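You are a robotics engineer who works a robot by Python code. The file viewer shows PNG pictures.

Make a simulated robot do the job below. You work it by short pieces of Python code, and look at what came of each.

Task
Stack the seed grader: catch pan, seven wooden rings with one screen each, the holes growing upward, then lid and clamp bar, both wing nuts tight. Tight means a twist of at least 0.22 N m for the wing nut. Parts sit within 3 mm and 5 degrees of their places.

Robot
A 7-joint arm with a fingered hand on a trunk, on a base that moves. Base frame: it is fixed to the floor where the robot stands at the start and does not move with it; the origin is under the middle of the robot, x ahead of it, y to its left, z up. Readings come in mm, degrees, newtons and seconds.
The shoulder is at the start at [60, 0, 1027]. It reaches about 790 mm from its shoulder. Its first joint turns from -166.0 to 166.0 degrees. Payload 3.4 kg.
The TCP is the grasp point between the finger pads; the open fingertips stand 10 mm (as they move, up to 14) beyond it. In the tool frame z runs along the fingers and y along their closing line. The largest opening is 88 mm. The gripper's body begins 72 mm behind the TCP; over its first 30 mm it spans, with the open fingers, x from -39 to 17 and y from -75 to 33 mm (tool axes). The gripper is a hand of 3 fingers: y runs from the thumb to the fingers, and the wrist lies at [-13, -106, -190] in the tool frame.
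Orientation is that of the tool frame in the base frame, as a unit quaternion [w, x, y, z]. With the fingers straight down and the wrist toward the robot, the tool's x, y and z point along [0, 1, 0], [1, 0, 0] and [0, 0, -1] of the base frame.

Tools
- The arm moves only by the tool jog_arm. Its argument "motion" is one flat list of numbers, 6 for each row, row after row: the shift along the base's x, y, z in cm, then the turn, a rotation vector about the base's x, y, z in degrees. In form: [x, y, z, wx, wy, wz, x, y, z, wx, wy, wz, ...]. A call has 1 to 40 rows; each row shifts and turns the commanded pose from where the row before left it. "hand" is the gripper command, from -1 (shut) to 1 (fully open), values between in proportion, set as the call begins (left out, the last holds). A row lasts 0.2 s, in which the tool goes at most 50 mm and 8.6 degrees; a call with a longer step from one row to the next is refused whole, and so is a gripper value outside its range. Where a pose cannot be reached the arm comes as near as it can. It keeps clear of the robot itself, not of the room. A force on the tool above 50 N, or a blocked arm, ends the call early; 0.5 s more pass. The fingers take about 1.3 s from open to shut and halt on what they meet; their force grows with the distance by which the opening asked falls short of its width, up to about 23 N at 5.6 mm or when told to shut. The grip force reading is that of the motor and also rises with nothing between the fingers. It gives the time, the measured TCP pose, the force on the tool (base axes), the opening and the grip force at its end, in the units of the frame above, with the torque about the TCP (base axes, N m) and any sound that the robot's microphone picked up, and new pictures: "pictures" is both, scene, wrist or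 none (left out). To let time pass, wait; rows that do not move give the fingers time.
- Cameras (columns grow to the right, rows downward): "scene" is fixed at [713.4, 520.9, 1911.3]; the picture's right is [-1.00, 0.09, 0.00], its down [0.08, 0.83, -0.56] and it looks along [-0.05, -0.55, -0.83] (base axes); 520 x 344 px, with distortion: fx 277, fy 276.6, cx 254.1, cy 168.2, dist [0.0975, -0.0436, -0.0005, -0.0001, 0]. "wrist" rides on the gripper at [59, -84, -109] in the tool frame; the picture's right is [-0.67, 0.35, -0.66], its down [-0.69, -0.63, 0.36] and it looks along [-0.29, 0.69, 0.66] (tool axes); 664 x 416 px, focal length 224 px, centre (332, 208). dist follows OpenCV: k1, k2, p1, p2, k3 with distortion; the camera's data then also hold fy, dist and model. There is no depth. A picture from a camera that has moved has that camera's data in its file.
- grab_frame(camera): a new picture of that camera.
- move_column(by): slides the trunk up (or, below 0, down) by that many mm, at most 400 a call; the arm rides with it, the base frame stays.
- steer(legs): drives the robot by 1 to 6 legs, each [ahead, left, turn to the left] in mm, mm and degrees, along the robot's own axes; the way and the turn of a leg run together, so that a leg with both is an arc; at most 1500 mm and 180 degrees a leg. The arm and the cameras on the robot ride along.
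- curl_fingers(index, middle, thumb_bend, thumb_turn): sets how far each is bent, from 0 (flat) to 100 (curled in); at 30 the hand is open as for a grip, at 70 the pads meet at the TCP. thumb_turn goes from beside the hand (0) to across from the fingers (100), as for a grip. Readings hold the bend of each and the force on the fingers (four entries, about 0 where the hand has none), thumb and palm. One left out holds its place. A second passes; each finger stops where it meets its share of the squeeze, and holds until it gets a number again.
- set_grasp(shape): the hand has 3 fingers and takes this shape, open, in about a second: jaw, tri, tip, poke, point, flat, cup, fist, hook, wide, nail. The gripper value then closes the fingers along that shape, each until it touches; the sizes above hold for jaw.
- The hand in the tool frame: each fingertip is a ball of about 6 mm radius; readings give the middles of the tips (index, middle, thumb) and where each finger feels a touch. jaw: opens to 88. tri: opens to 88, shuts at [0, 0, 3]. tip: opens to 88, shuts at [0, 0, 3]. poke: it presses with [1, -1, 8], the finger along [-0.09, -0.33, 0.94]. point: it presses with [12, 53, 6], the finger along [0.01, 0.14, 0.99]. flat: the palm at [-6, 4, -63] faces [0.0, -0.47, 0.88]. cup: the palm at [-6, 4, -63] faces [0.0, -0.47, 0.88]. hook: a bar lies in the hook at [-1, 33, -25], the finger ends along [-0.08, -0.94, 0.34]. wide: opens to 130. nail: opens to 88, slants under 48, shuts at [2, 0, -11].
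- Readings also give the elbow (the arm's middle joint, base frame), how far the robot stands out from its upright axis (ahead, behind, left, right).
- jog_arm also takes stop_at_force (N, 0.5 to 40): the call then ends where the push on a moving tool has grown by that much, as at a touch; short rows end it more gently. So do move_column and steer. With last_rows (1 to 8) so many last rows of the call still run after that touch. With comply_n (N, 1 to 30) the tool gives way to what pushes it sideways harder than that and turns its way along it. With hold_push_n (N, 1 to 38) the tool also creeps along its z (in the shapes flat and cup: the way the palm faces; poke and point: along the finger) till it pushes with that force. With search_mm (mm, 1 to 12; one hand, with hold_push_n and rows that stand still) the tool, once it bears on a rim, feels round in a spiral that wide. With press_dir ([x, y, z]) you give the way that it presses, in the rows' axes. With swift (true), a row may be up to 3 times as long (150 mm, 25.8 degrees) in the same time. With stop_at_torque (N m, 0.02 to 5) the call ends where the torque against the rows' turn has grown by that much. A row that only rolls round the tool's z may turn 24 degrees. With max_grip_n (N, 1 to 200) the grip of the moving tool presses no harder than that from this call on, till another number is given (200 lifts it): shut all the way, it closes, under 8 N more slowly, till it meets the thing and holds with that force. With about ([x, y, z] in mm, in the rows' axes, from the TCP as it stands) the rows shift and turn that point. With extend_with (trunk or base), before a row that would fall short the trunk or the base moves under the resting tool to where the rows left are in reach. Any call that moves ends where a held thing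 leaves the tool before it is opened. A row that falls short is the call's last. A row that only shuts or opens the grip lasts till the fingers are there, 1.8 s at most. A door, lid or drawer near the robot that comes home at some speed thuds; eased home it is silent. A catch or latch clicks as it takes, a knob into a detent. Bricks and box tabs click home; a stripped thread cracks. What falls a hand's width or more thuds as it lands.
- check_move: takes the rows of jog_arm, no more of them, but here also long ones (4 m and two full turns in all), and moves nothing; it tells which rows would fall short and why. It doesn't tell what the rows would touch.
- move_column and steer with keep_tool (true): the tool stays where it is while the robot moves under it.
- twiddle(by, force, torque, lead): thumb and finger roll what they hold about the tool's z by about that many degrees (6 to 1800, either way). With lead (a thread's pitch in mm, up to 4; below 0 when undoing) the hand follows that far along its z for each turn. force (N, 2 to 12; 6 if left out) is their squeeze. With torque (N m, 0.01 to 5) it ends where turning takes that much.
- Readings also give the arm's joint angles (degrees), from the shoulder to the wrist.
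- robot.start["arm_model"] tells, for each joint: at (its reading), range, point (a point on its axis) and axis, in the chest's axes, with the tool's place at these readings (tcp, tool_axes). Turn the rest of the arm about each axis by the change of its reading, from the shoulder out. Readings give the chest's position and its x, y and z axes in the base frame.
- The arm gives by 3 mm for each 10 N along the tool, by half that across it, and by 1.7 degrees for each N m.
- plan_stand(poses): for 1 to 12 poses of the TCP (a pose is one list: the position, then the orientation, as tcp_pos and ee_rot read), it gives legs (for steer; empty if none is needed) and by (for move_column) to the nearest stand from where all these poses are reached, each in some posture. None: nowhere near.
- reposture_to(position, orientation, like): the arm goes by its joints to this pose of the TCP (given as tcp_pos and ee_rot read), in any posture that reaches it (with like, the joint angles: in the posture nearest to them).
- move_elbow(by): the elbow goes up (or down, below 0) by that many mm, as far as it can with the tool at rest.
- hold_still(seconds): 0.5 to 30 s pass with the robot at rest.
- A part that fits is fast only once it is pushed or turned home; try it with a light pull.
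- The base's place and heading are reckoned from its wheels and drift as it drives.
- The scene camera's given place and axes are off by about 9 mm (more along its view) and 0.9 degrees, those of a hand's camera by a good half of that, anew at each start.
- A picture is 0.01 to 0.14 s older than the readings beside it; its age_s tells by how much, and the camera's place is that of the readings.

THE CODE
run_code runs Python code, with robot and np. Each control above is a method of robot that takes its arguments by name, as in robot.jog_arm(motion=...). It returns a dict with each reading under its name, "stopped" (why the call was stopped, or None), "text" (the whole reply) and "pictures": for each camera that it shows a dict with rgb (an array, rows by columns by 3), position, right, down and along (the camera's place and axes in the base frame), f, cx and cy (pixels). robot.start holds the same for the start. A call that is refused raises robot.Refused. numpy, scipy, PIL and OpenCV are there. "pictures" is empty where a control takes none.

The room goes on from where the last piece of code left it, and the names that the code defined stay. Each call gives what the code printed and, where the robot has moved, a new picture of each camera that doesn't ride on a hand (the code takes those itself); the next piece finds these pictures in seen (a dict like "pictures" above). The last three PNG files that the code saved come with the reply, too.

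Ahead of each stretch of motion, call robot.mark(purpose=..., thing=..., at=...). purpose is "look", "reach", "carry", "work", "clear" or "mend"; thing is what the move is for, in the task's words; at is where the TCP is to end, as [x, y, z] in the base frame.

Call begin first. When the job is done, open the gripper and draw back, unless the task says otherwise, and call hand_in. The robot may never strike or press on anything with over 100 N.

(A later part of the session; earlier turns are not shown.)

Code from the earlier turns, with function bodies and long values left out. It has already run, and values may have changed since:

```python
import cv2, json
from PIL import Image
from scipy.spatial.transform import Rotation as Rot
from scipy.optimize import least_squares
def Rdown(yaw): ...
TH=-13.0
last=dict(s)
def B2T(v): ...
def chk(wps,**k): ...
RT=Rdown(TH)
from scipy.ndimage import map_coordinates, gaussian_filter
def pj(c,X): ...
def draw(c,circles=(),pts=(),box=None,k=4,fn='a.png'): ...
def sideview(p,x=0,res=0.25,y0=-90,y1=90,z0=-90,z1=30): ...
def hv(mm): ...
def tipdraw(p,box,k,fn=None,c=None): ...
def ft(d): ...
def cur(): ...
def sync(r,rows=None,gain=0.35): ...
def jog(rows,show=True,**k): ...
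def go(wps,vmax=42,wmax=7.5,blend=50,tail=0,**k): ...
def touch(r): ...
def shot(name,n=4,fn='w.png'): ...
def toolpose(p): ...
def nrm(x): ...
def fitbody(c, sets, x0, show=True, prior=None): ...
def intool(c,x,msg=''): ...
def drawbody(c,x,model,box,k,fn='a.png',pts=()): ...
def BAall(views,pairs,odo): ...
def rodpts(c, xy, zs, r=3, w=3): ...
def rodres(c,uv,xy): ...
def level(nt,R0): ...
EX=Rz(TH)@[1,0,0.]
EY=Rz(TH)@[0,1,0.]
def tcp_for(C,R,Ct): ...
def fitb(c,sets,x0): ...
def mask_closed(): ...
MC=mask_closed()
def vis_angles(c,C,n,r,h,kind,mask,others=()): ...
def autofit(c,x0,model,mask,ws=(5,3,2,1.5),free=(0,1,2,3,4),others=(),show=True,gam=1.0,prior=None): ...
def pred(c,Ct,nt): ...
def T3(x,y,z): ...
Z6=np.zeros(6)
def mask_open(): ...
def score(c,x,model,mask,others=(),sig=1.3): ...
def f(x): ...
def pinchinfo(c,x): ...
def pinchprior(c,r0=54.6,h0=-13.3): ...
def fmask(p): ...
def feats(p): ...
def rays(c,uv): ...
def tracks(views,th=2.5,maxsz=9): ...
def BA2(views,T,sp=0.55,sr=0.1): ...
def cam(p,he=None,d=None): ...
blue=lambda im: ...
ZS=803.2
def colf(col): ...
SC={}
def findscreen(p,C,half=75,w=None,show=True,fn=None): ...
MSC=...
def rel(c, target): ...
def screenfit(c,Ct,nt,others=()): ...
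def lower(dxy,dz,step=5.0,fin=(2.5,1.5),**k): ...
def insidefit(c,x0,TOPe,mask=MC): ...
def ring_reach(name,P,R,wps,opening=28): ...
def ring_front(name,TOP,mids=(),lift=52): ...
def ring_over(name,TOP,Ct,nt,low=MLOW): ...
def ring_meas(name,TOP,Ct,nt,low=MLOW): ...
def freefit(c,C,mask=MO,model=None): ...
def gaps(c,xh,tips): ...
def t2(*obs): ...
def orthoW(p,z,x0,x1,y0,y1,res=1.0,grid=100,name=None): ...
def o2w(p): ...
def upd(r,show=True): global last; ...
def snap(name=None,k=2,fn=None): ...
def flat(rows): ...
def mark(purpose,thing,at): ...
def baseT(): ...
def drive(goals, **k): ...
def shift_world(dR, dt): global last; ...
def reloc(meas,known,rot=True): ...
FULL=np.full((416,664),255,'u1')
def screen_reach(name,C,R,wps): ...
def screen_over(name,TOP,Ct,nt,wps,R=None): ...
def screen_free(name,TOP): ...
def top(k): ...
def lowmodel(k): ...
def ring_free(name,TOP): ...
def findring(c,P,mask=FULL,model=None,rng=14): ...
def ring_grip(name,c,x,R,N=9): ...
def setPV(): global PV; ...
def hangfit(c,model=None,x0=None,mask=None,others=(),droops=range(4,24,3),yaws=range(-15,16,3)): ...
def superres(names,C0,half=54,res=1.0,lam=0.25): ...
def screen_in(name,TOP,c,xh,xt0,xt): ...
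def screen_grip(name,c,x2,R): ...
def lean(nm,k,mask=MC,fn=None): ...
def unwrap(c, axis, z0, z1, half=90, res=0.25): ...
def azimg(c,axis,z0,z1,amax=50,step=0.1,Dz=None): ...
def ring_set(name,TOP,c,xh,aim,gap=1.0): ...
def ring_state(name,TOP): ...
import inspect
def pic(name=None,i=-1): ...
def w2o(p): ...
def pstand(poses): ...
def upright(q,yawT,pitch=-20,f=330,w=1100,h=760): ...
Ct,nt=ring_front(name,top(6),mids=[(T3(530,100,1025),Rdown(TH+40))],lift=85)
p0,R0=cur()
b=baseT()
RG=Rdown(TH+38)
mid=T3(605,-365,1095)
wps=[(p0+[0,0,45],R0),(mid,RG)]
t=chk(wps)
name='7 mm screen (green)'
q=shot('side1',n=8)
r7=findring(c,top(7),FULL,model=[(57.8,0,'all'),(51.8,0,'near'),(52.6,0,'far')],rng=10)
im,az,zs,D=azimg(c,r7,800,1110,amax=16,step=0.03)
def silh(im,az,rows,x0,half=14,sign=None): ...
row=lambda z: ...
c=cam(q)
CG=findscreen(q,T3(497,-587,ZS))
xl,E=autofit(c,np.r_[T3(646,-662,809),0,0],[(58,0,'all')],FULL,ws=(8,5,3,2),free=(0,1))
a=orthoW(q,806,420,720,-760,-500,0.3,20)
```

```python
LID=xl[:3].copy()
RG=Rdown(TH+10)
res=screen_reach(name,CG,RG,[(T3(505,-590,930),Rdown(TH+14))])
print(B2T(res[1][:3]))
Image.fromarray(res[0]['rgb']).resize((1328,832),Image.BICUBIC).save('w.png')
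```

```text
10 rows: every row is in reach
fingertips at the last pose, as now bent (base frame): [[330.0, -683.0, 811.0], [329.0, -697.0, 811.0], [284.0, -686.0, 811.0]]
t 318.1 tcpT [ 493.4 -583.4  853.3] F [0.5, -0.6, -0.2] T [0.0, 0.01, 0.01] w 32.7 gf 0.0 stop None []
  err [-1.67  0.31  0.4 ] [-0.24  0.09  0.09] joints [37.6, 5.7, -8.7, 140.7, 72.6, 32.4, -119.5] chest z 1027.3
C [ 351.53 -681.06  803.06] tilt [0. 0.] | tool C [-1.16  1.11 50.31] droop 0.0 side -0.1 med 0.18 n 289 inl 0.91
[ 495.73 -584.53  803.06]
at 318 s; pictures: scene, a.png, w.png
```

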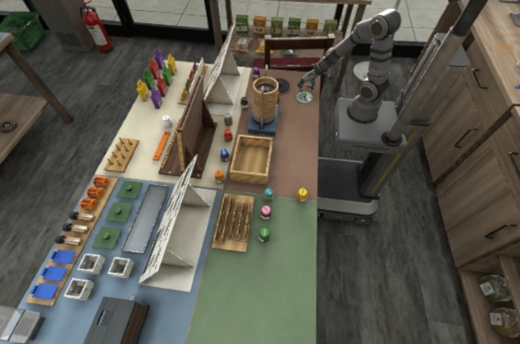

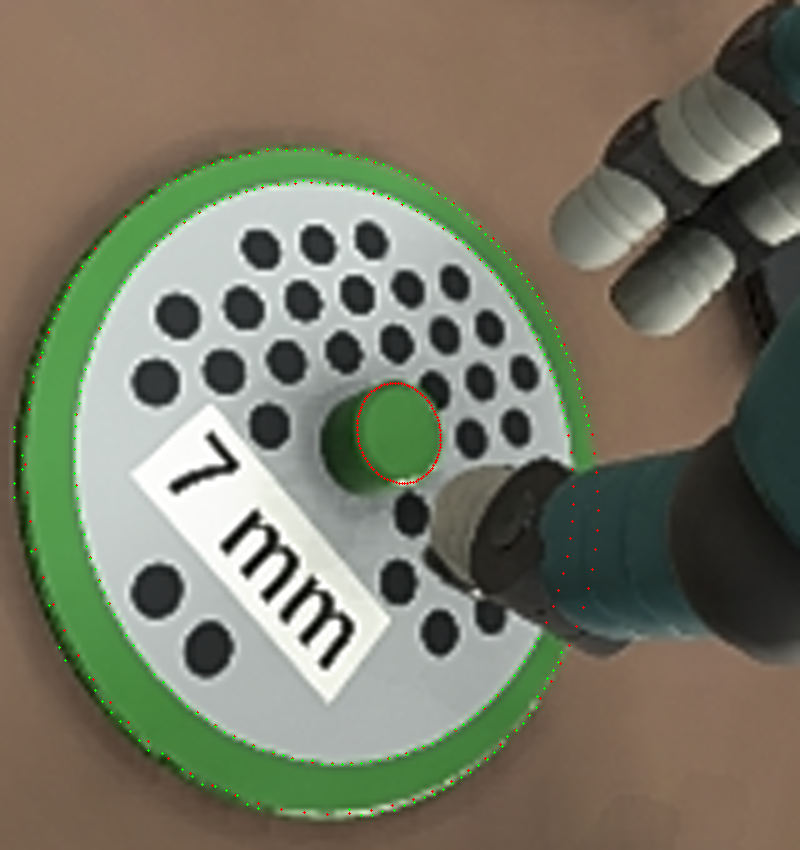

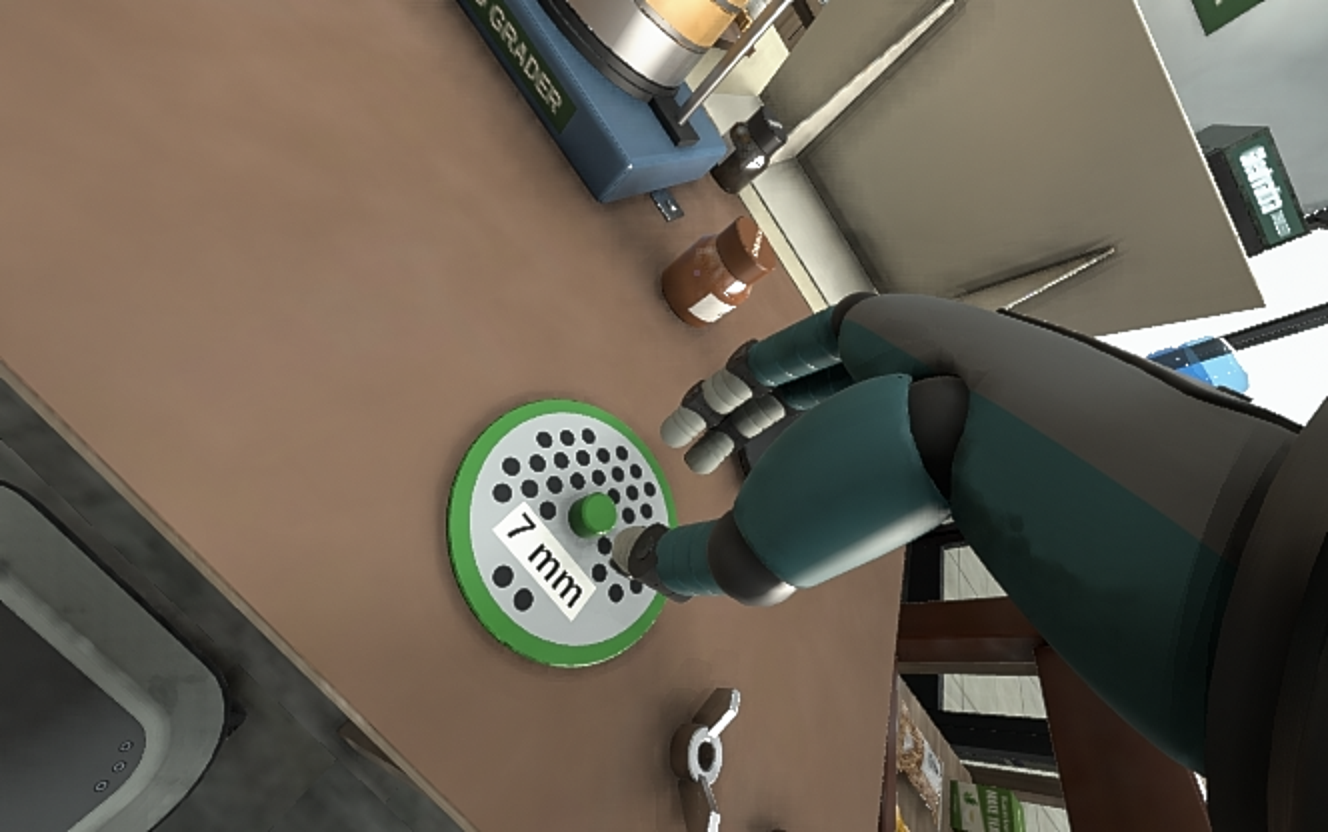

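```python
c,x2=res
Ct,nt=screen_grip(name,c,x2,RG)
p0,R0=cur()
wps=[(p0+[0,0,60]+5*EX,R0),(T3(560,-400,1085),RT),(T3(630,-376,1080),RT)]
c,xh,xt0,xt=screen_over(name,top(7),Ct,nt,wps)
Image.fromarray(c['rgb']).resize((1328,832),Image.BICUBIC).save('w.png')
```

```text
t 319.6 tcpT [ 497.2 -583.7  813.6] F [1.4, -0.3, 0.4] T [-0.02, -0.01, -0.02] w 32.8 gf 0.1 stop None []
  err [ 0.59 -1.1   1.57] [-0.24  0.09  0.09] joints [38.5, 15.0, -7.1, 140.2, 87.7, 31.4, -136.0] chest z 1026.7
t 320.6 tcpT [ 496.5 -583.2  813.1] F [-1.0, 0.3, 3.2] T [0.01, 0.01, 0.03] w 10.4 gf 0.0 stop None []
{'bend': [65.0, 65.0, 64.0, 100.0], 'finger forces': [0.8, 0.4, 0.0, 0.1, 2.7, 0.0], 'fingertips': [[5.2, 10.4, 3.8], [-10.3, 10.8, 4.5], [-0.6, -14.2, 2.8]], 'touch': [[5.3, 8.7, 7.3], [-5.8, 6.0, 3.7], [1.4, -13.8, 8.2]]}
C [ 351.34 -681.69  803.06] tilt [ 0.12 -0.19] | tool C [-1.63 -1.17  9.7 ] droop 0.1 side -0.3 med 0.20 n 257 inl 0.90
C [ 351.34 -681.69  803.06] tilt [ 0.12 -0.19] | tool C [-1.63 -1.17  9.7 ] droop 0.1 side -0.3 
Traceback (most recent call last):
  File "code126", line 2, in <module>
    Ct,nt=screen_grip(name,c,x2,RG)
          ~~~~~~~~~~~^^^^^^^^^^^^^^
  File "code76", line 10, in screen_grip
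    assert min(r['finger forces'][k] for k in(0,1,4))>0.8 and Ct[2]<11.6 and np.hypot(Ct[0]+2,Ct[1]+1)<3.5
           ^^^^^^^^^^^^^^^^^^^^^^^^^^^^^^^^^^^^^^^^^^^^^^^^^^^^^^^^^^^^^^^^^^^^^^^^^^^^^^^^^^^^^^^^^^^^^^^
AssertionError
at 321 s; pictures: scene, c.png
```

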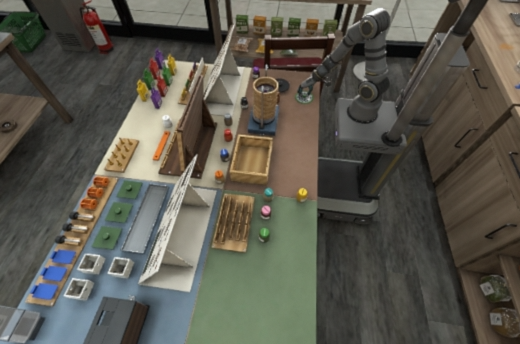

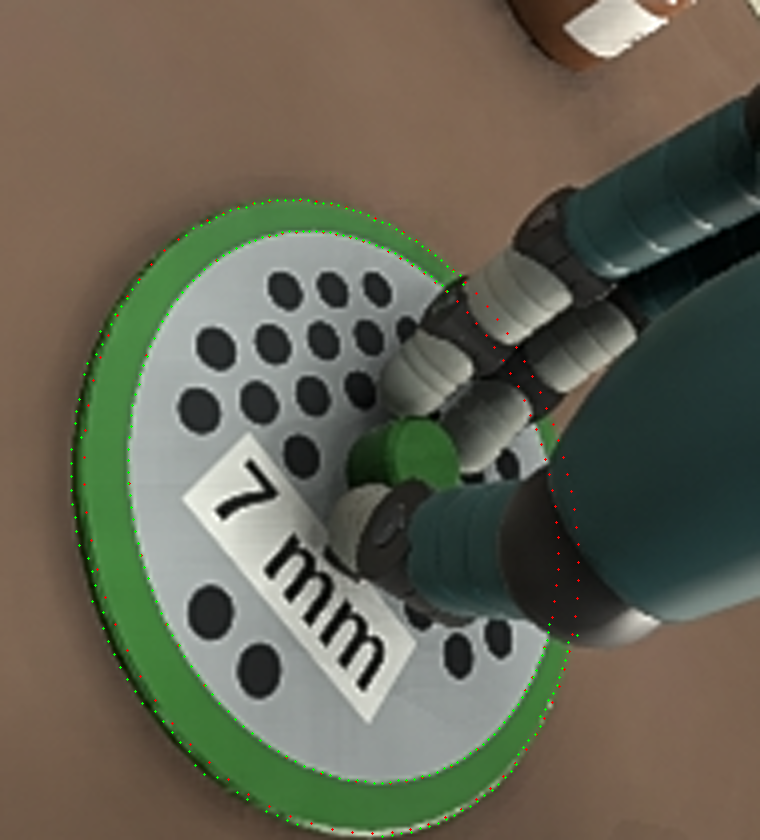

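```python
r=jog([np.r_[0,0,0.07,0,0,0],Z6,Z6,Z6],hand=-1,max_grip_n=8);touch(r)
W=shot(name+'_grip',fn=None);c=cam(W)
xg,E=autofit(c,np.r_[x2[:3],0,0],MSC,MC,ws=(4,3,2,1.5));Ct,nt=intool(c,xg)
assert min(r['finger forces'][k] for k in(0,1,4))>0.8 and Ct[2]<11.6 and r['finger forces'][4]>4
p0,R0=cur()
wps=[(p0+[0,0,60]+5*EX,R0),(T3(560,-400,1085),RT),(T3(630,-376,1080),RT)]
c,xh,xt0,xt=screen_over(name,top(7),Ct,nt,wps)
Image.fromarray(c['rgb']).resize((1328,832),Image.BICUBIC).save('w.png')
```

```text
t 321.6 tcpT [ 496.6 -582.9  813.2] F [-0.7, -0.7, 0.1] T [0.01, 0.0, -0.01] w 8.9 gf 5.6 stop None []
{'bend': [67.0, 67.0, 65.0, 100.0], 'finger forces': [3.3, 2.9, 0.0, 0.0, 5.9, 0.1], 'fingertips': [[4.3, 9.1, 2.8], [-10.0, 9.7, 3.7], [-0.3, -12.5, 2.0]], 'touch': [[1.5, 6.0, 3.6], [-7.7, 5.9, 4.4], [-0.1, -8.4, 3.5]]}
C [ 352.38 -681.98  803.58] tilt [ 0.23 -0.54] | tool C [-2.   -0.11  9.62] droop 0.3 side -0.7 med 0.23 n 257 inl 0.85
C [ 352.38 -681.98  803.58] tilt [ 0.23 -0.54] | tool C [-2.   -0.11  9.62] droop 0.3 side -0.7 
15 rows: every row is in reach
fingertips at the last pose, as now bent (base frame): [[560.0, -523.0, 1027.0], [557.0, -538.0, 1026.0], [539.0, -523.0, 1028.0]]
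t 326.0 tcpT [ 696.  -372.3 1060.3] F [0.5, 0.0, -0.4] T [-0.01, 0.03, 0.0] w 9.5 gf 5.1 stop None []
  err [-0.42  0.92 -0.32] [ 0.32 -0.04 -0.23] joints [47.4, 14.3, 61.7, 94.1, -26.2, 44.1, 22.8] chest z 1026.4
{'bend': [68.0, 67.0, 64.0, 100.0], 'finger forces': [4.2, 3.7, 0.0, 0.0, 6.1, 0.0], 'fingertips': [[4.9, 7.9, 2.2], [-9.3, 9.5, 3.2], [-1.4, -12.9, 2.4]], 'touch': [[1.1, 6.3, 2.6], [-7.4, 6.3, 3.2], [-1.7, -8.4, 1.5]]}
C [ 593.67 -522.86 1051.09] tilt [0.62 0.29] | tool C [-2.9  -0.26  9.59] droop 0.5 side 0.7 med 0.18 n 250 inl 0.90
C [ 594.36 -521.41 1038.  ] tilt [0. 0.] | tool C [-1.39  0.09 22.69] droop -0.0 side 0.3 med 0.23 n 150 inl 0.85
C [ 594.27 -521.24 1038.61] tilt [0. 0.] | tool C [-1.25 -0.05 22.08] droop -0.0 side 0.3 med 0.14 n 152 inl 0.85
ring - screen [  0.69   1.45 -13.09] [  0.6    1.62 -12.48]
at 326 s; pictures: scene, a.png, w.png
```

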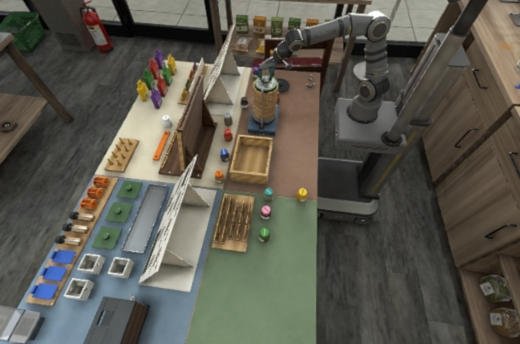

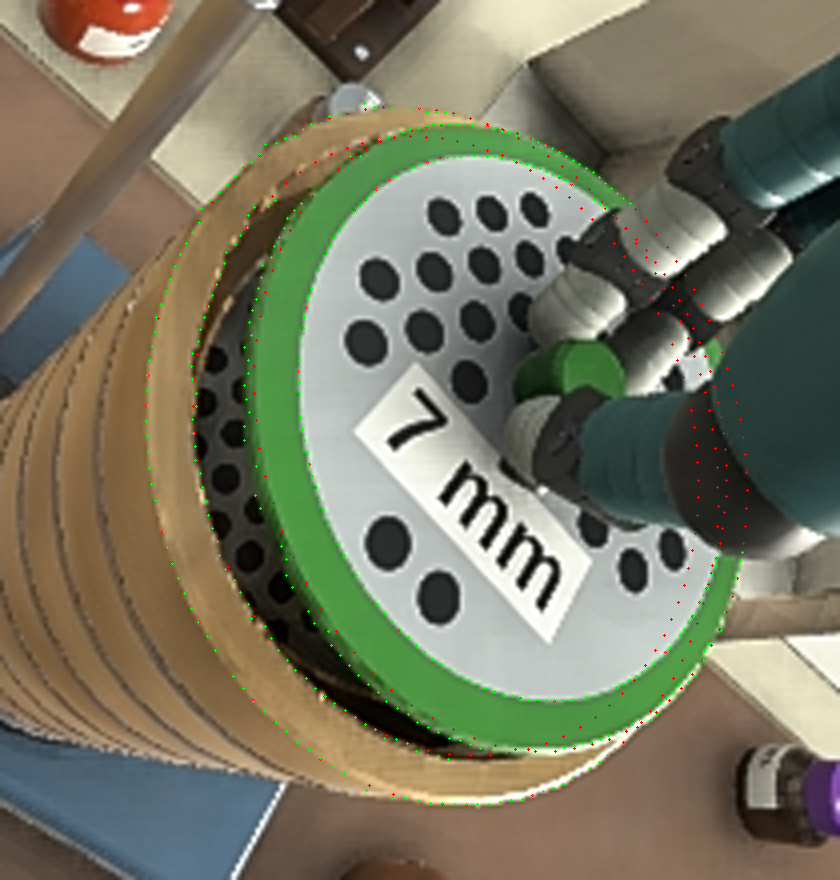

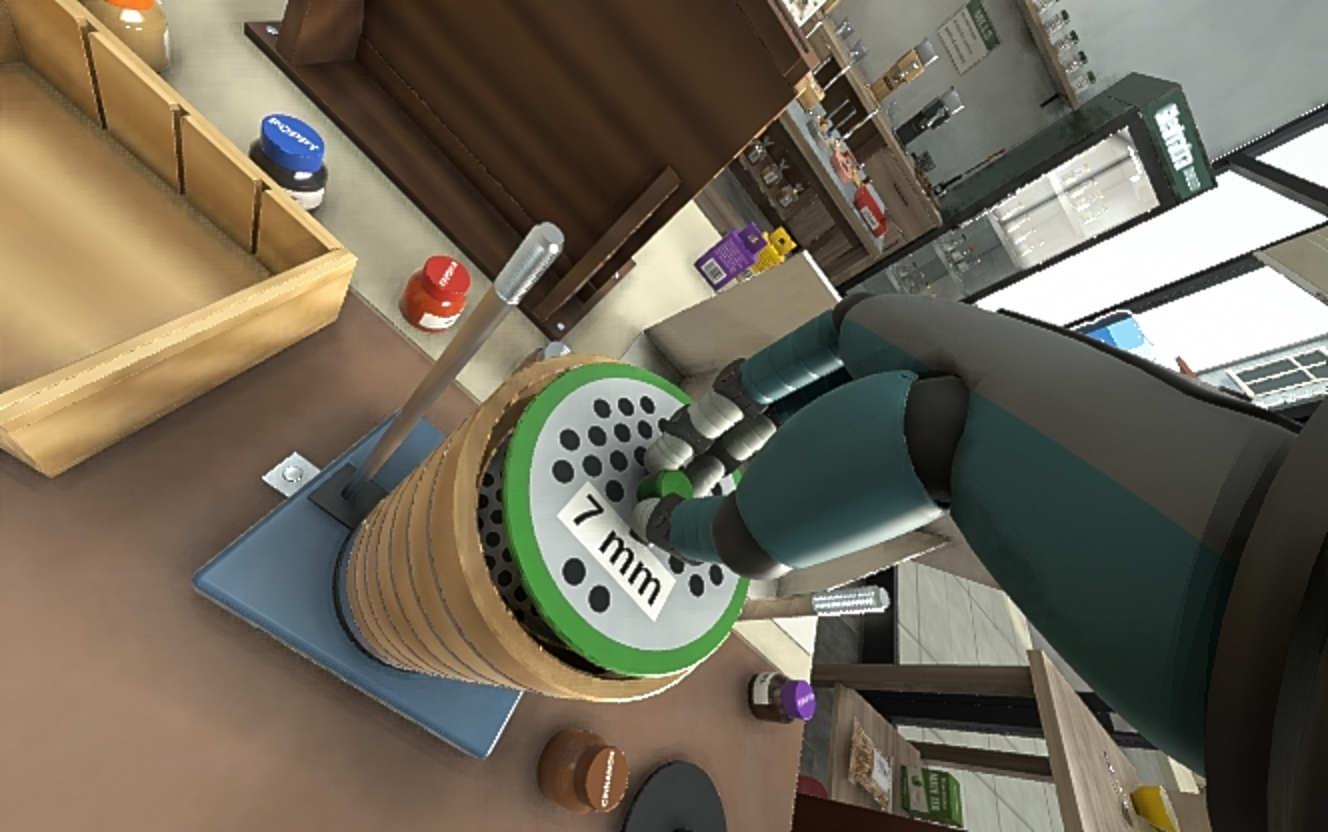

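```python
AX=0.5*(xt0[:2]+xt[:2])
xs,xt2=screen_in(name,top(7),c,xh,xt0,xt)
if np.hypot(*(xs[:2]-xt2[:2]))<1.5 and xs[2]-xt2[2]<-15: xs,xt2=screen_free(name,top(7))
```

```text
C [ 593.67 -522.86 1051.09] tilt [0.62 0.29] | tool C [-2.9  -0.26  9.59] droop 0.5 side 0.7 
[  0.65   1.53 -29.58]
t 328.2 tcpT [ 697.3 -370.3 1031.1] F [0.1, -0.1, -0.2] T [0.0, -0.03, 0.03] w 8.5 gf 5.5 stop None []
{'bend': [67.0, 66.0, 65.0, 100.0], 'finger forces': [3.3, 3.1, 0.0, 0.1, 5.1, 0.0], 'fingertips': [[4.7, 9.3, 3.8], [-9.1, 10.5, 4.2], [-0.2, -12.1, 1.8]], 'touch': [[2.7, 5.7, 3.0], [-6.9, 5.4, 4.2], [-1.4, -7.6, 2.2]]}
C [ 593.77 -522.53 1037.84] tilt [0. 0.] | tool C [-4.29 -0.52 -6.76] droop 0.0 side 0.2 med 0.39 n 285 inl 0.82
C [ 594.29 -520.76 1021.23] tilt [ 0.56 -0.2 ] | tool C [-2.52 -0.42  9.86] droop 0.6 side 0.2 med 0.11 n 154 inl 0.98
screen - ring [  0.52   1.77 -16.61] tilt [ 0.56 -0.2 ]
at 328 s; pictures: scene, b.png
```

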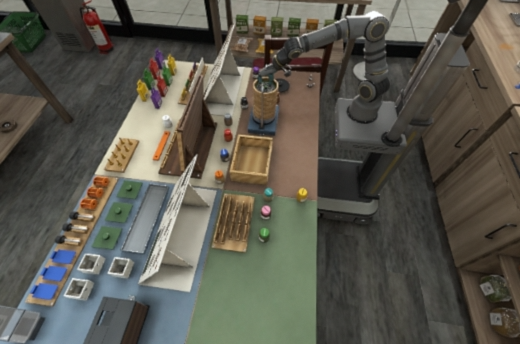

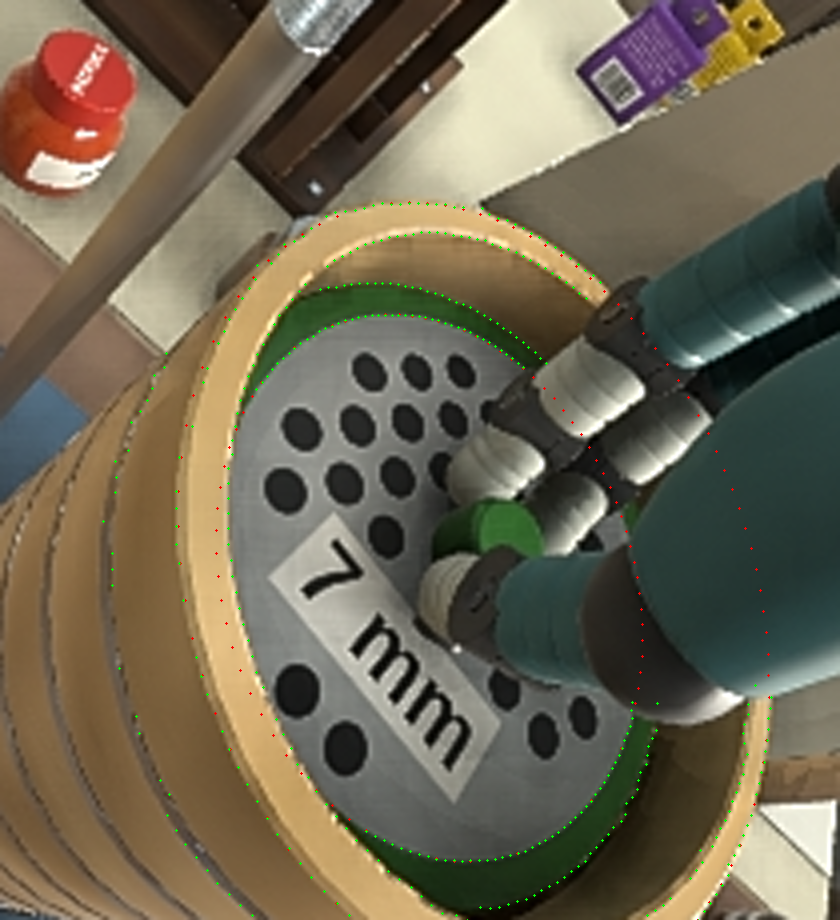

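```python
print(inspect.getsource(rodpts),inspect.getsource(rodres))
def rodfit(c,ctr,mask=MC,zs=(np.arange(900,1058,2.),np.arange(1012,1058,1.5)),half=75,fn=None,box=(120,60,480,360),w=7):
    obs=[]
    for sg,z in zip((1,-1),zs):
        xy=np.array(ctr)[:2]+sg*half*EY[:2]
        U=rodpts(c,xy,z,4,w);m=np.array([mask[int(u[1]),int(u[0])]>0 for u in U]);obs.append(U[m])
    def f(m): return np.concatenate([rodres(c,U,m+sg*half*EY[:2]) for U,sg in zip(obs,(1,-1))])
    rr=least_squares(f,np.array(ctr)[:2],loss='cauchy',f_scale=0.4)
    if fn: draw(c,[],obs,box,3,fn)
    return rr.x,np.median(abs(rr.fun)),obs
for nm in ['7 mm screen (green)_over','7 mm screen (green)_in']:
    c=cam(pic(nm))
    xt_,E=autofit(c,np.r_[top(7),0,0],[(57.8,0,'all'),(51.8,0,'near')],MC,ws=(3,2,1.5),free=(0,1,2),show=False,others=[(xh[:3],nrm(xh),51.5,-3,0)] if 'over' in nm else ())
    for half in (74,75):
        m,res_,obs=rodfit(c,xt_[:3]+4*EX,half=half,zs=(np.arange(1000,1058,2.),np.arange(1022,1058,1.5)),fn='a.png' if 'over' in nm else 'b.png')
        print(nm,half,B2T(xt_[:3]).round(1),'ring-rods',B2T(xt_[:2]-m).round(2),res_)
```

```text
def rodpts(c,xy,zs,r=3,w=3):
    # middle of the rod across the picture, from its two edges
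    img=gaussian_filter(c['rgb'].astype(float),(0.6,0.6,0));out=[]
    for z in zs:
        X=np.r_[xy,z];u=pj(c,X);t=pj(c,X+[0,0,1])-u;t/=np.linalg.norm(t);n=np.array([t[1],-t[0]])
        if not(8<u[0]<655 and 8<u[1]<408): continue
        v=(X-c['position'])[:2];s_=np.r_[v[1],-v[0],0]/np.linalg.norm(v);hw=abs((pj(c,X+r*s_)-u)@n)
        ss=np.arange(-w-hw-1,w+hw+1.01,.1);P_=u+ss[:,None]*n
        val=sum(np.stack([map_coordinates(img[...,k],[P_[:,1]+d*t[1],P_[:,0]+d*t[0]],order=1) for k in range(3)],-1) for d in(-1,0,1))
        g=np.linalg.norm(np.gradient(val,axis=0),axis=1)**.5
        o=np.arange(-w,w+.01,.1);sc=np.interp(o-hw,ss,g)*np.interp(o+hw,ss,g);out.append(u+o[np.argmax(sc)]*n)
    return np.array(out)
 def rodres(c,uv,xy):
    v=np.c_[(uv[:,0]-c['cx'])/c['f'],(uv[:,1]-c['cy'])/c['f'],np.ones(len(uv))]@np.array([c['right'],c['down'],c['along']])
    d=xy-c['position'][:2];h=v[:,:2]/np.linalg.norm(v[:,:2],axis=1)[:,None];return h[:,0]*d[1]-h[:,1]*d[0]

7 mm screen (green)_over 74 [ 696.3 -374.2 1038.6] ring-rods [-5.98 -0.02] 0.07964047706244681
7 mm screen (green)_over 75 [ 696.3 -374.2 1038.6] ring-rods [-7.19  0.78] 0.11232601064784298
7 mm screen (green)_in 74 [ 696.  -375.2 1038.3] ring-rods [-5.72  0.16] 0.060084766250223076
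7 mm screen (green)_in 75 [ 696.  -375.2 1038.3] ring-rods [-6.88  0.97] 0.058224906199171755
at 328 s; pictures: a.png, b.png
```

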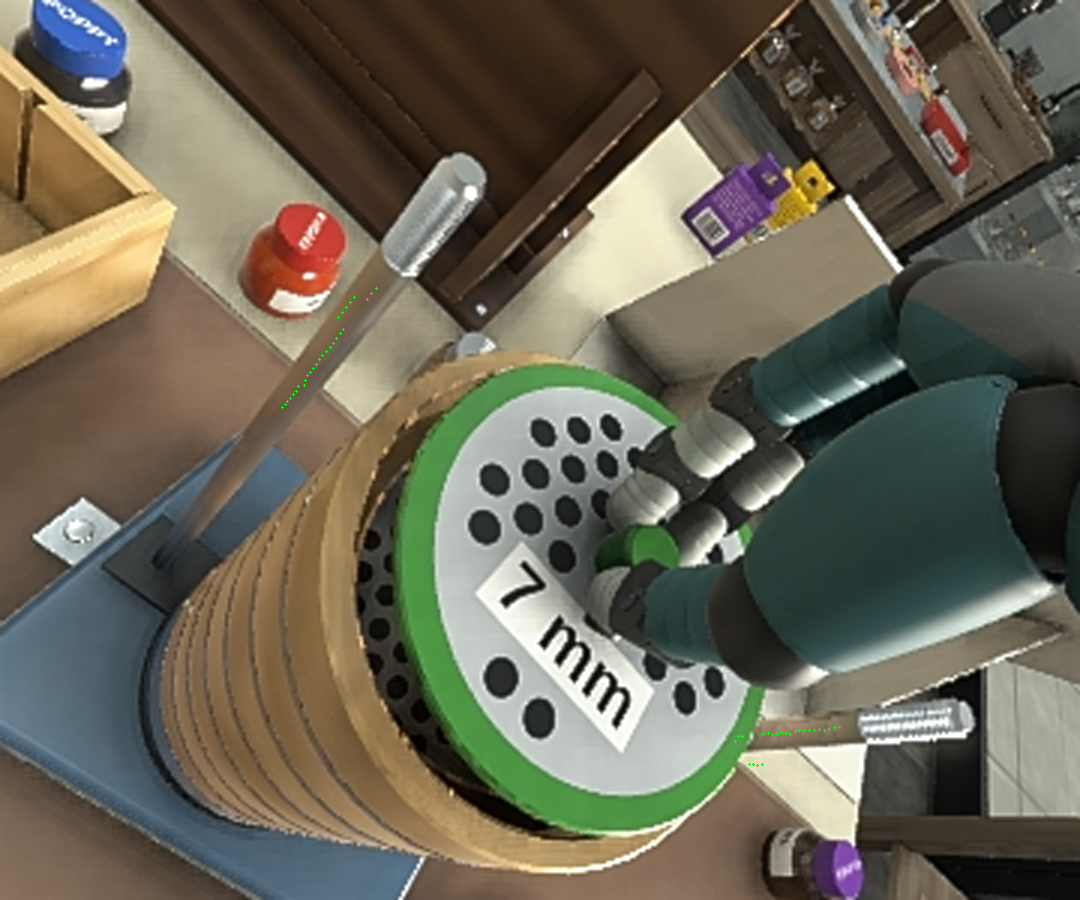

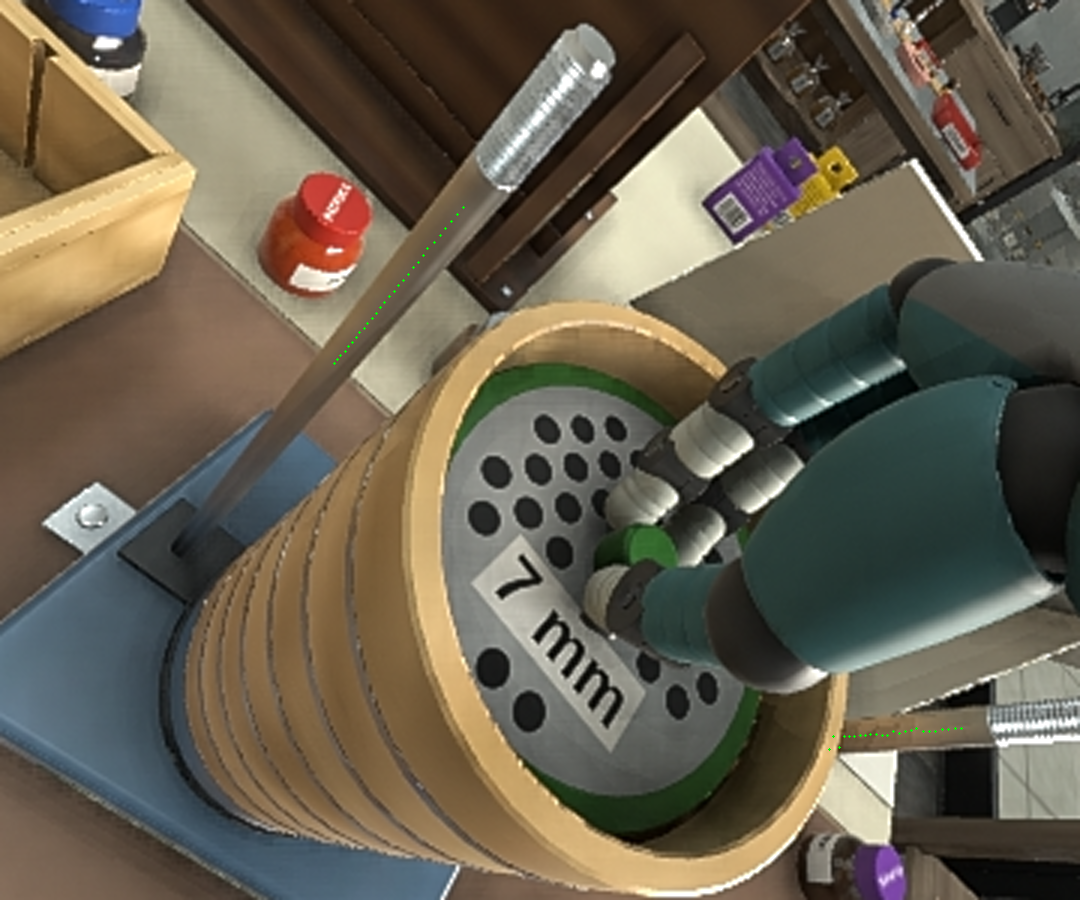

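```python
d=-1.2*EY
r=jog([np.r_[d[:2]/10,0,0,0,0]])
xs,xt2=screen_free(name,top(7))
```

```text
t 328.8 tcpT [ 696.3 -372.7 1030.4] F [0.5, 0.2, -0.4] T [0.04, -0.03, 0.0] w 8.5 gf 5.4 stop None []
t 330.4 tcpT [ 696.2 -372.7 1030.7] F [-0.3, 0.7, -0.2] T [-0.03, 0.03, 0.01] w 26.2 gf 0.0 stop None []
C [ 594.06 -521.59 1037.28] tilt [0. 0.] | tool C [-2.21 -0.38 -6.64] droop -0.0 side 0.3 med 0.40 n 278 inl 0.80
C [ 593.68 -521.53 1020.27] tilt [ 0.18 -0.24] | tool C [-2.33 -0.76 10.37] droop 0.2 side 0.1 med 0.13 n 131 inl 0.93
screen - ring [ -0.38   0.05 -17.01] tilt [ 0.18 -0.24]
at 330 s; pictures: scene, b.png
```

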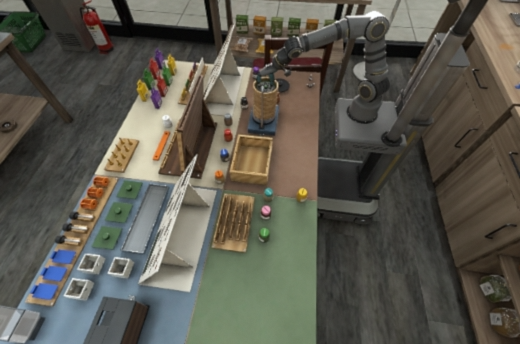

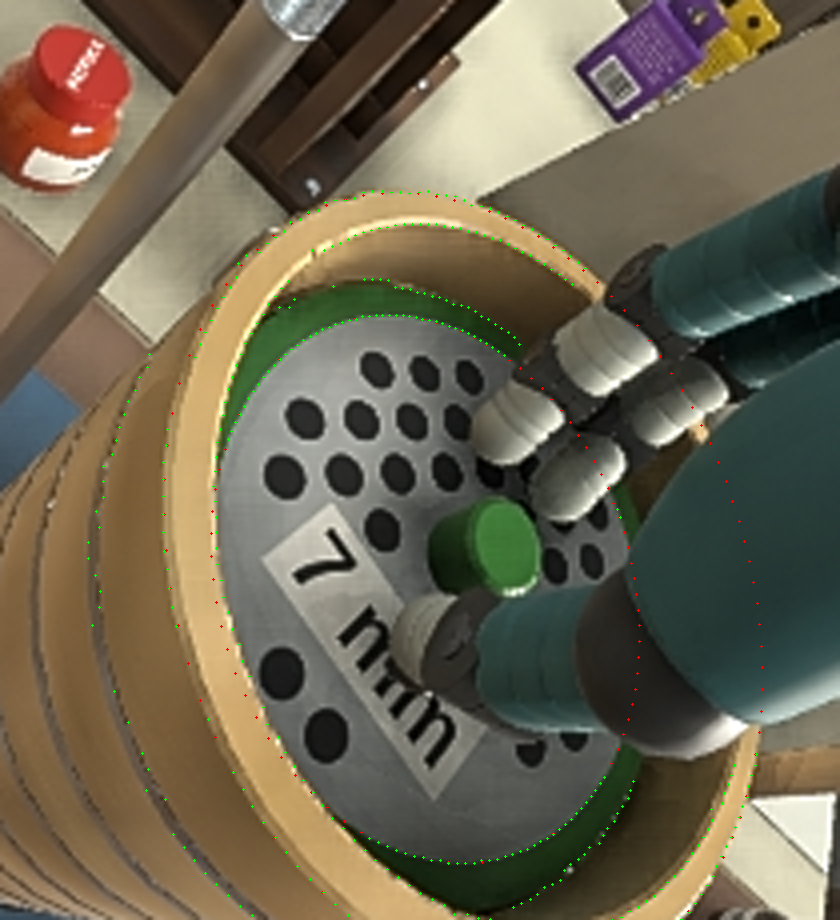

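```python
def toolplane(q,x0,res=0.2,yr=(-70,80),zr=(-110,20)):
    c=cam(q);ys=np.arange(yr[0],yr[1],res);zs=np.arange(zr[0],zr[1],res);Y,Z=np.meshgrid(ys,zs)
    X=np.stack([np.full_like(Y,x0),Y,Z],-1)@c['R'].T+c['tcp'];uv=pj(c,X)
    im=np.ascontiguousarray(cv2.remap(c['rgb'],uv[...,0].astype('f4'),uv[...,1].astype('f4'),cv2.INTER_CUBIC))
    for y in range(yr[0],yr[1],10):
        i=int((y-yr[0])/res);cv2.line(im,(i,0),(i,im.shape[0]),(255,255,0),1);cv2.putText(im,str(y),(i+2,12),0,0.4,(255,0,0),1)
    for z in range(zr[0],zr[1],10):
        i=int((z-zr[0])/res);cv2.line(im,(0,i),(im.shape[1],i),(255,255,0),1);cv2.putText(im,str(z),(2,i-2),0,0.4,(255,0,0),1)
    return im
Image.fromarray(toolplane(pic(),7)).save('a.png');print(last['fingertips'])
Image.fromarray(toolplane(pic('start'),7)).save('b.png')
```

```text
[[5.3, 19.9, 3.8], [-10.7, 19.6, 3.2], [0.5, -19.9, 2.6]]
at 330 s; pictures: a.png, b.png
```

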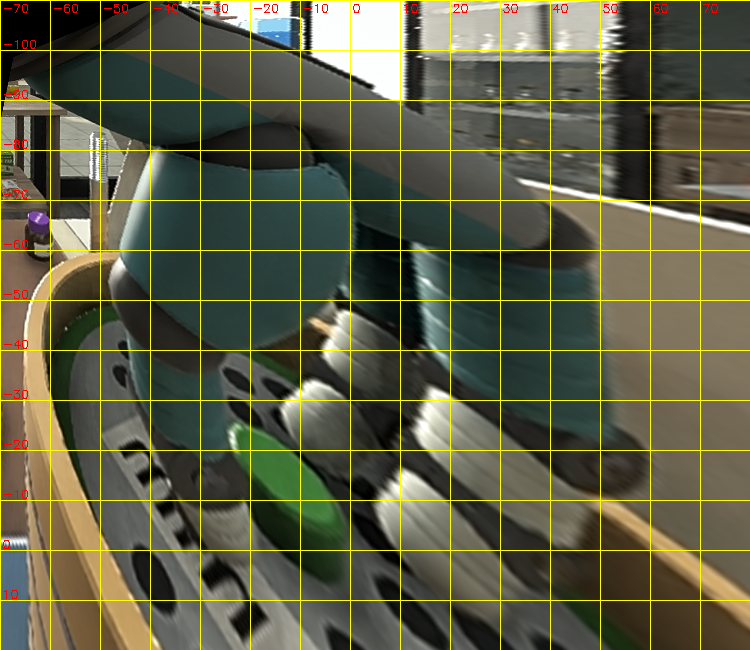

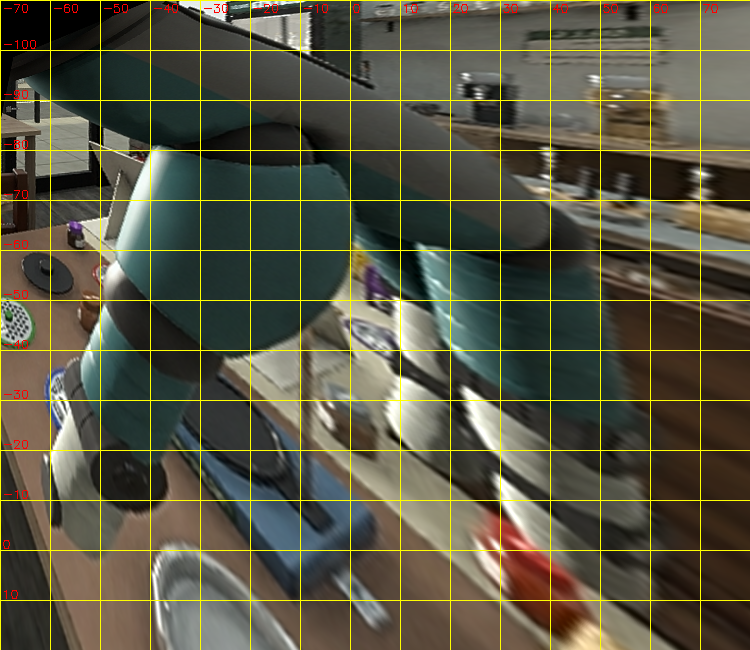

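```python
def Rpitch(yaw,ph): return Rdown(yaw)@Rot.from_euler('x',-ph,degrees=True).as_matrix()
RPU=Rpitch(TH-20,15);TIPI=np.array([5,49,2.])
AX=np.array([594.1,-521.6])
def pushpose(k,dx,gap):   # dx: ring k's x' from ring 7's
    return top(k)+(dx-64-gap)*EX+[0,0,-14]-RPU@TIPI
p0,R0=cur()
g6=pushpose(6,0.8,7);g2=pushpose(2,4,7);print(B2T(g6),B2T(g2))
wps1=[(p0+[0,0,42],R0),(T3(650,-368,1082),RT)]
wps2=[(T3(565,-362,1065),Rpitch(TH-14,10)),(g6-6*EX+[0,0,8],RPU),(g6,RPU)]
t=chk(wps1+wps2+[(g6+12*EX,RPU),(g2-5*EX,RPU),(g2+12*EX,RPU)]);assert 'every row' in t
mark('clear','7 mm screen (green)',wps1[-1][0])
go(wps1,blend=20)
mark('reach','wooden ring 6',g6)
r=go(wps2,vmax=30,blend=25,hand=1);touch(r)
q=shot('push6_0',n=8)
```

```text
[ 579.34 -362.92  989.25] [ 582.54 -362.92  893.25]
11 rows: every row is in reach
fingertips at the last pose, as now bent (base frame): [[473.0, -501.0, 894.0], [465.0, -514.0, 895.0], [438.0, -484.0, 885.0]]
t 331.8 tcpT [ 649.4 -368.  1081.5] F [-0.7, -0.1, -0.4] T [-0.03, 0.02, 0.01] w 26.4 gf 0.1 stop None []
  err [-0.56  0.12 -0.5 ] [-0.18 -0.14 -0.23] joints [58.7, -5.7, 63.0, 101.8, 2.1, 43.8, 4.9] chest z 1026.4
t 335.5 tcpT [ 579.4 -361.8  990.1] F [-0.5, 0.4, 0.1] T [0.05, -0.04, 0.0] w 82.5 gf 0.1 stop None []
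  err [0.31 1.05 0.85] [-0.18 -0.03  0.1 ] joints [35.4, -27.4, 53.0, 138.2, -32.3, 20.4, 68.9] chest z 1026.3
{'bend': [30.0, 30.0, 34.0, 97.0], 'finger forces': [0.0, 0.0, 0.0, 0.1, 0.1, 0.0], 'fingertips': [[4.3, 49.0, 1.5], [-8.8, 49.8, 3.0], [0.4, -50.2, 1.1]]}
at 335 s; pictures: scene, w.png
```

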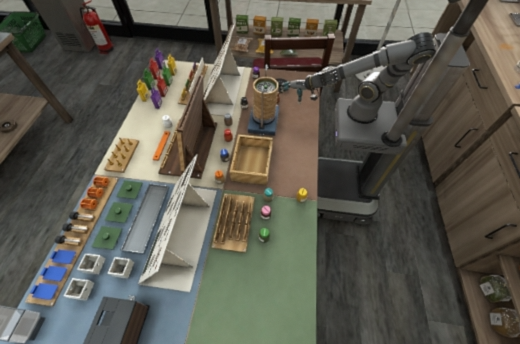

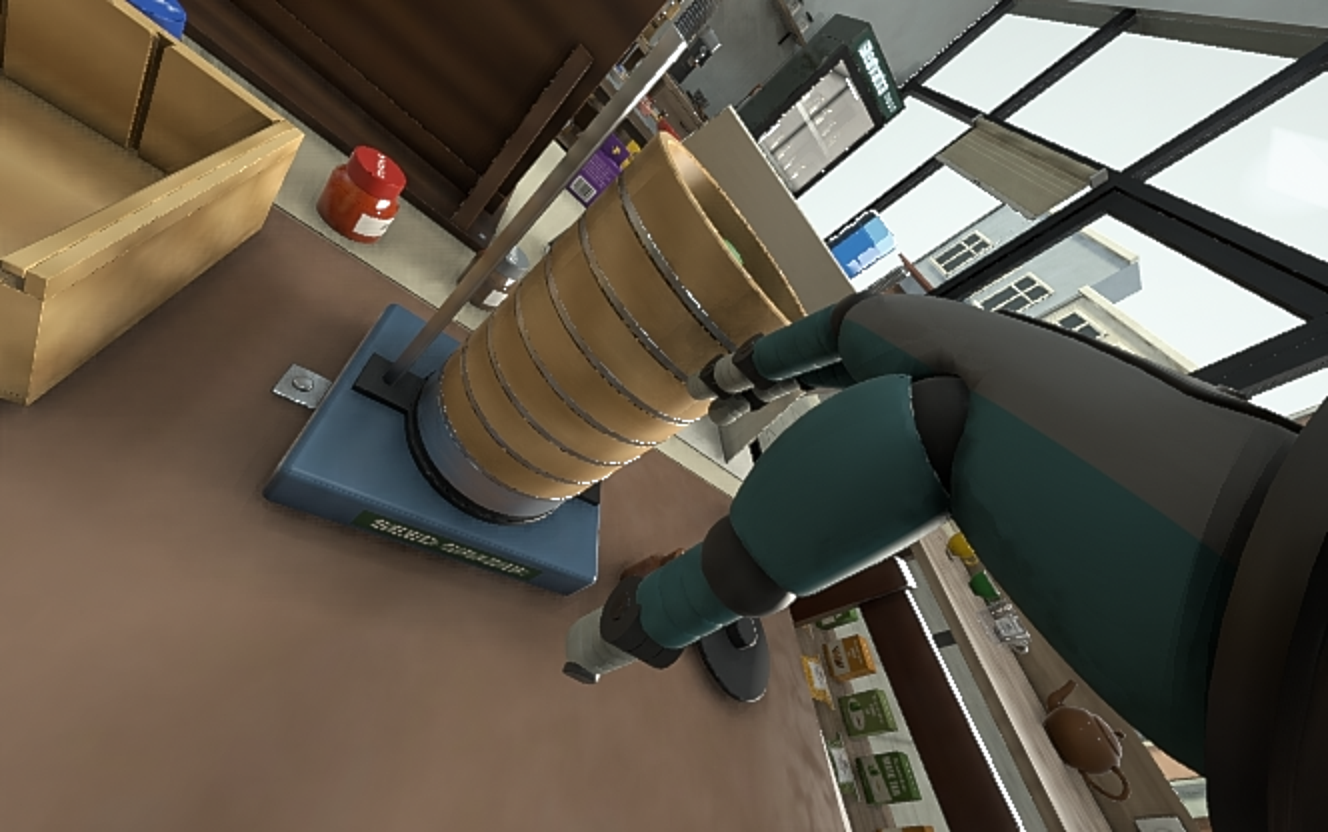

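```python
MW=np.full((416,664),255,'u1')
cv2.fillPoly(MW,[np.array([(338,190),(372,160),(420,140),(664,140),(664,416),(330,416),(275,345),(305,275),(345,240),(348,215)],'i4')],0)
OFFS={7:0,6:.8,5:1.7,4:2.4,3:3.3,2:4,1:4.6,0:5.3}
def ringshift(qa,qb,mask=MW,offs=OFFS,show=True):
    ca,cb=cam(qa),cam(qb);out={}
    ga,gb=[gaussian_filter(np.log(c_['rgb'].astype(float).clip(8,200)),(0.9,0.9,0)) for c_ in (ca,cb)]
    ga,gb=[g-gaussian_filter(g,(4,4,0)) for g in (ga,gb)]
    for k in range(7,-1,-1):
        C=top(k)+offs[k]*EX;v=ca['position'][:2]-C[:2];a0=np.arctan2(v[1],v[0]);am=np.arccos(58/np.linalg.norm(v))*0.88
        A,H=np.meshgrid(a0+np.linspace(-am,am,160),np.arange(-22.3,-14,0.4) if k else np.arange(-25,-14,0.4))
        X=np.stack([C[0]+58*np.cos(A),C[1]+58*np.sin(A),C[2]+H],-1).reshape(-1,3)
        ua=pj(ca,X);ub=pj(cb,X)
        ok=np.all([(mask[u[:,1].astype(int).clip(0,415),u[:,0].astype(int).clip(0,663)]>0)&(u[:,1]>4) for u in (ua,ub)],0);X=X[ok];ua=ua[ok]
        if len(X)<200: continue
        sa=np.stack([map_coordinates(ga[...,j],[ua[:,1],ua[:,0]],order=1) for j in range(3)])
        def f(d):
            u=pj(cb,X+d[0]*EX+d[1]*EY);return (np.stack([map_coordinates(gb[...,j],[u[:,1],u[:,0]],order=1) for j in range(3)])-sa).ravel()
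        best=min((least_squares(f,[s,0],diff_step=None,x_scale=1,loss='soft_l1',f_scale=0.03,jac=lambda d:np.stack([(f(d+e)-f(d-e))/0.2 for e in 0.1*np.eye(2)],1)) for s in (-1,1,3)),key=lambda r_:r_.cost)
        out[k]=best.x
    if show: print({k:v.round(2).tolist() for k,v in out.items()})
    return out
mark('work','wooden ring 6',g6+10*EX)
r=jog([np.r_[EX*s/10,0,0,0] for s in (3.5,2.5,1.5,1.2)]+[Z6],stop_at_force=6);touch(r)
q1=shot('push6_1',n=8);o=ringshift(q,q1)
```

```text
t 336.7 tcpT [ 588.4 -361.2  990.3] F [-1.2, 0.0, -0.1] T [0.03, -0.03, -0.03] w 82.1 gf 0.0 stop None []
{'bend': [31.0, 30.0, 34.0, 97.0], 'finger forces': [0.6, 0.1, 0.0, 0.0, 0.1, 0.0], 'fingertips': [[5.1, 48.8, 3.1], [-8.8, 49.8, 3.0], [0.4, -50.2, 1.1]], 'touch': [[7.9, 53.4, 5.6], None, None]}
{7: [1.29, 0.44], 6: [1.37, 0.21], 5: [0.41, 0.24], 4: [-0.03, 0.15], 3: [-0.39, 0.45], 2: [-0.47, 0.34], 1: [-0.22, -0.16], 0: [-0.32, 0.2]}
at 337 s; pictures: scene, w.png
```

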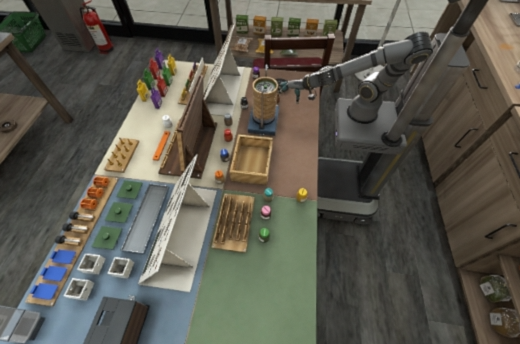

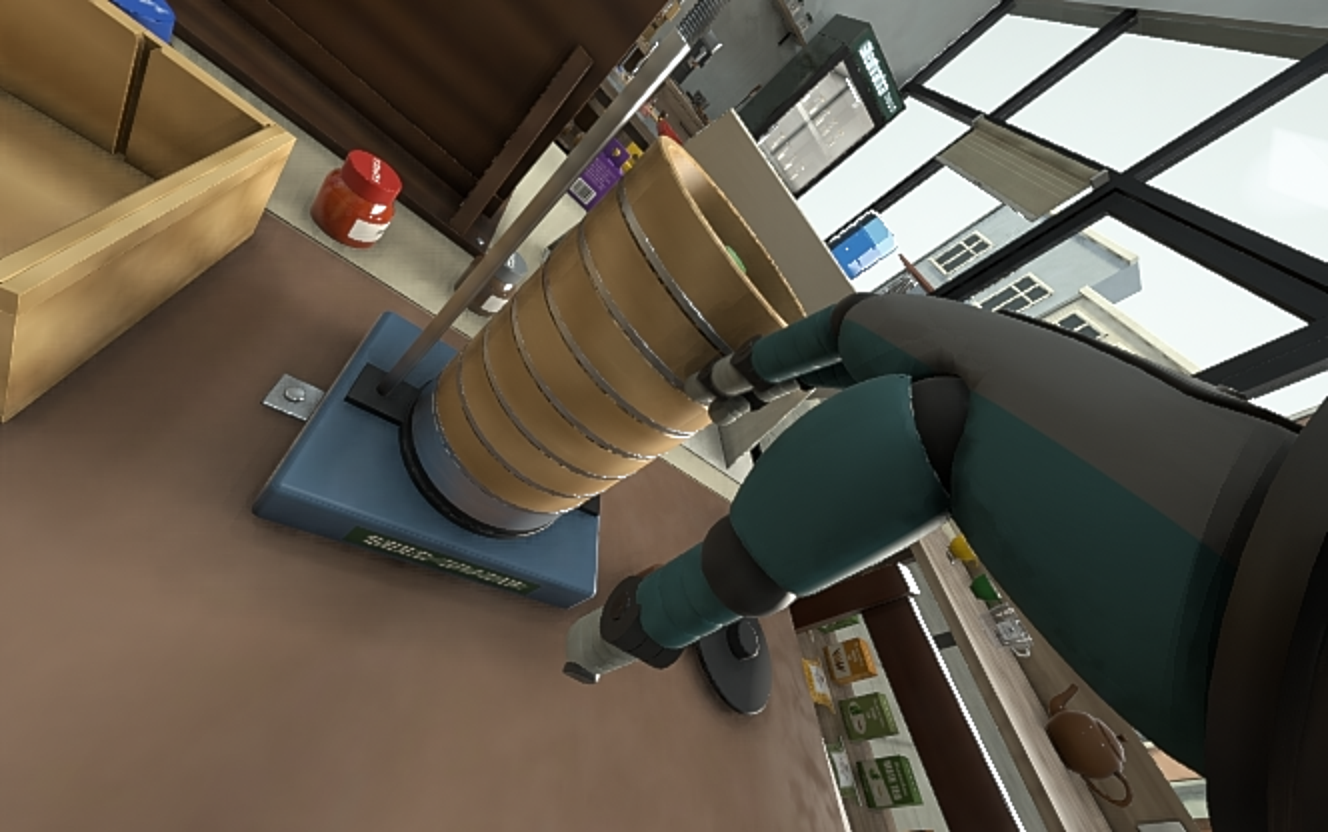

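```python
r=jog([np.r_[EX*1.2/10,0,0,0],Z6],stop_at_force=6);touch(r)
q2=shot('push6_2',n=8,fn=None);o=ringshift(q,q2)
base_=np.mean([o[k] for k in (0,1,2,3)],0);print({k:(v-base_).round(1).tolist() for k,v in o.items()})
```

```text
t 340.3 tcpT [ 590.  -363.8  990.1] F [-0.6, -0.1, 0.8] T [0.0, -0.04, -0.02] w 81.3 gf 0.0 stop None []
{'bend': [32.0, 30.0, 34.0, 97.0], 'finger forces': [0.6, 0.0, 0.0, 0.1, 0.0, 0.0], 'fingertips': [[6.0, 46.5, 2.9], [-8.8, 49.8, 3.0], [0.4, -50.2, 1.1]], 'touch': [[8.0, 53.3, 5.9], None, None]}
{7: [4.41, -0.75], 6: [3.33, -0.76], 5: [1.88, -0.33], 4: [0.78, -0.06], 3: [-0.03, 0.32], 2: [0.02, 0.49], 1: [0.1, 0.03], 0: [-0.05, 0.45]}
{7: [4.4, -1.1], 6: [3.3, -1.1], 5: [1.9, -0.7], 4: [0.8, -0.4], 3: [-0.0, -0.0], 2: [0.0, 0.2], 1: [0.1, -0.3], 0: [-0.1, 0.1]}
at 341 s; pictures: scene
```

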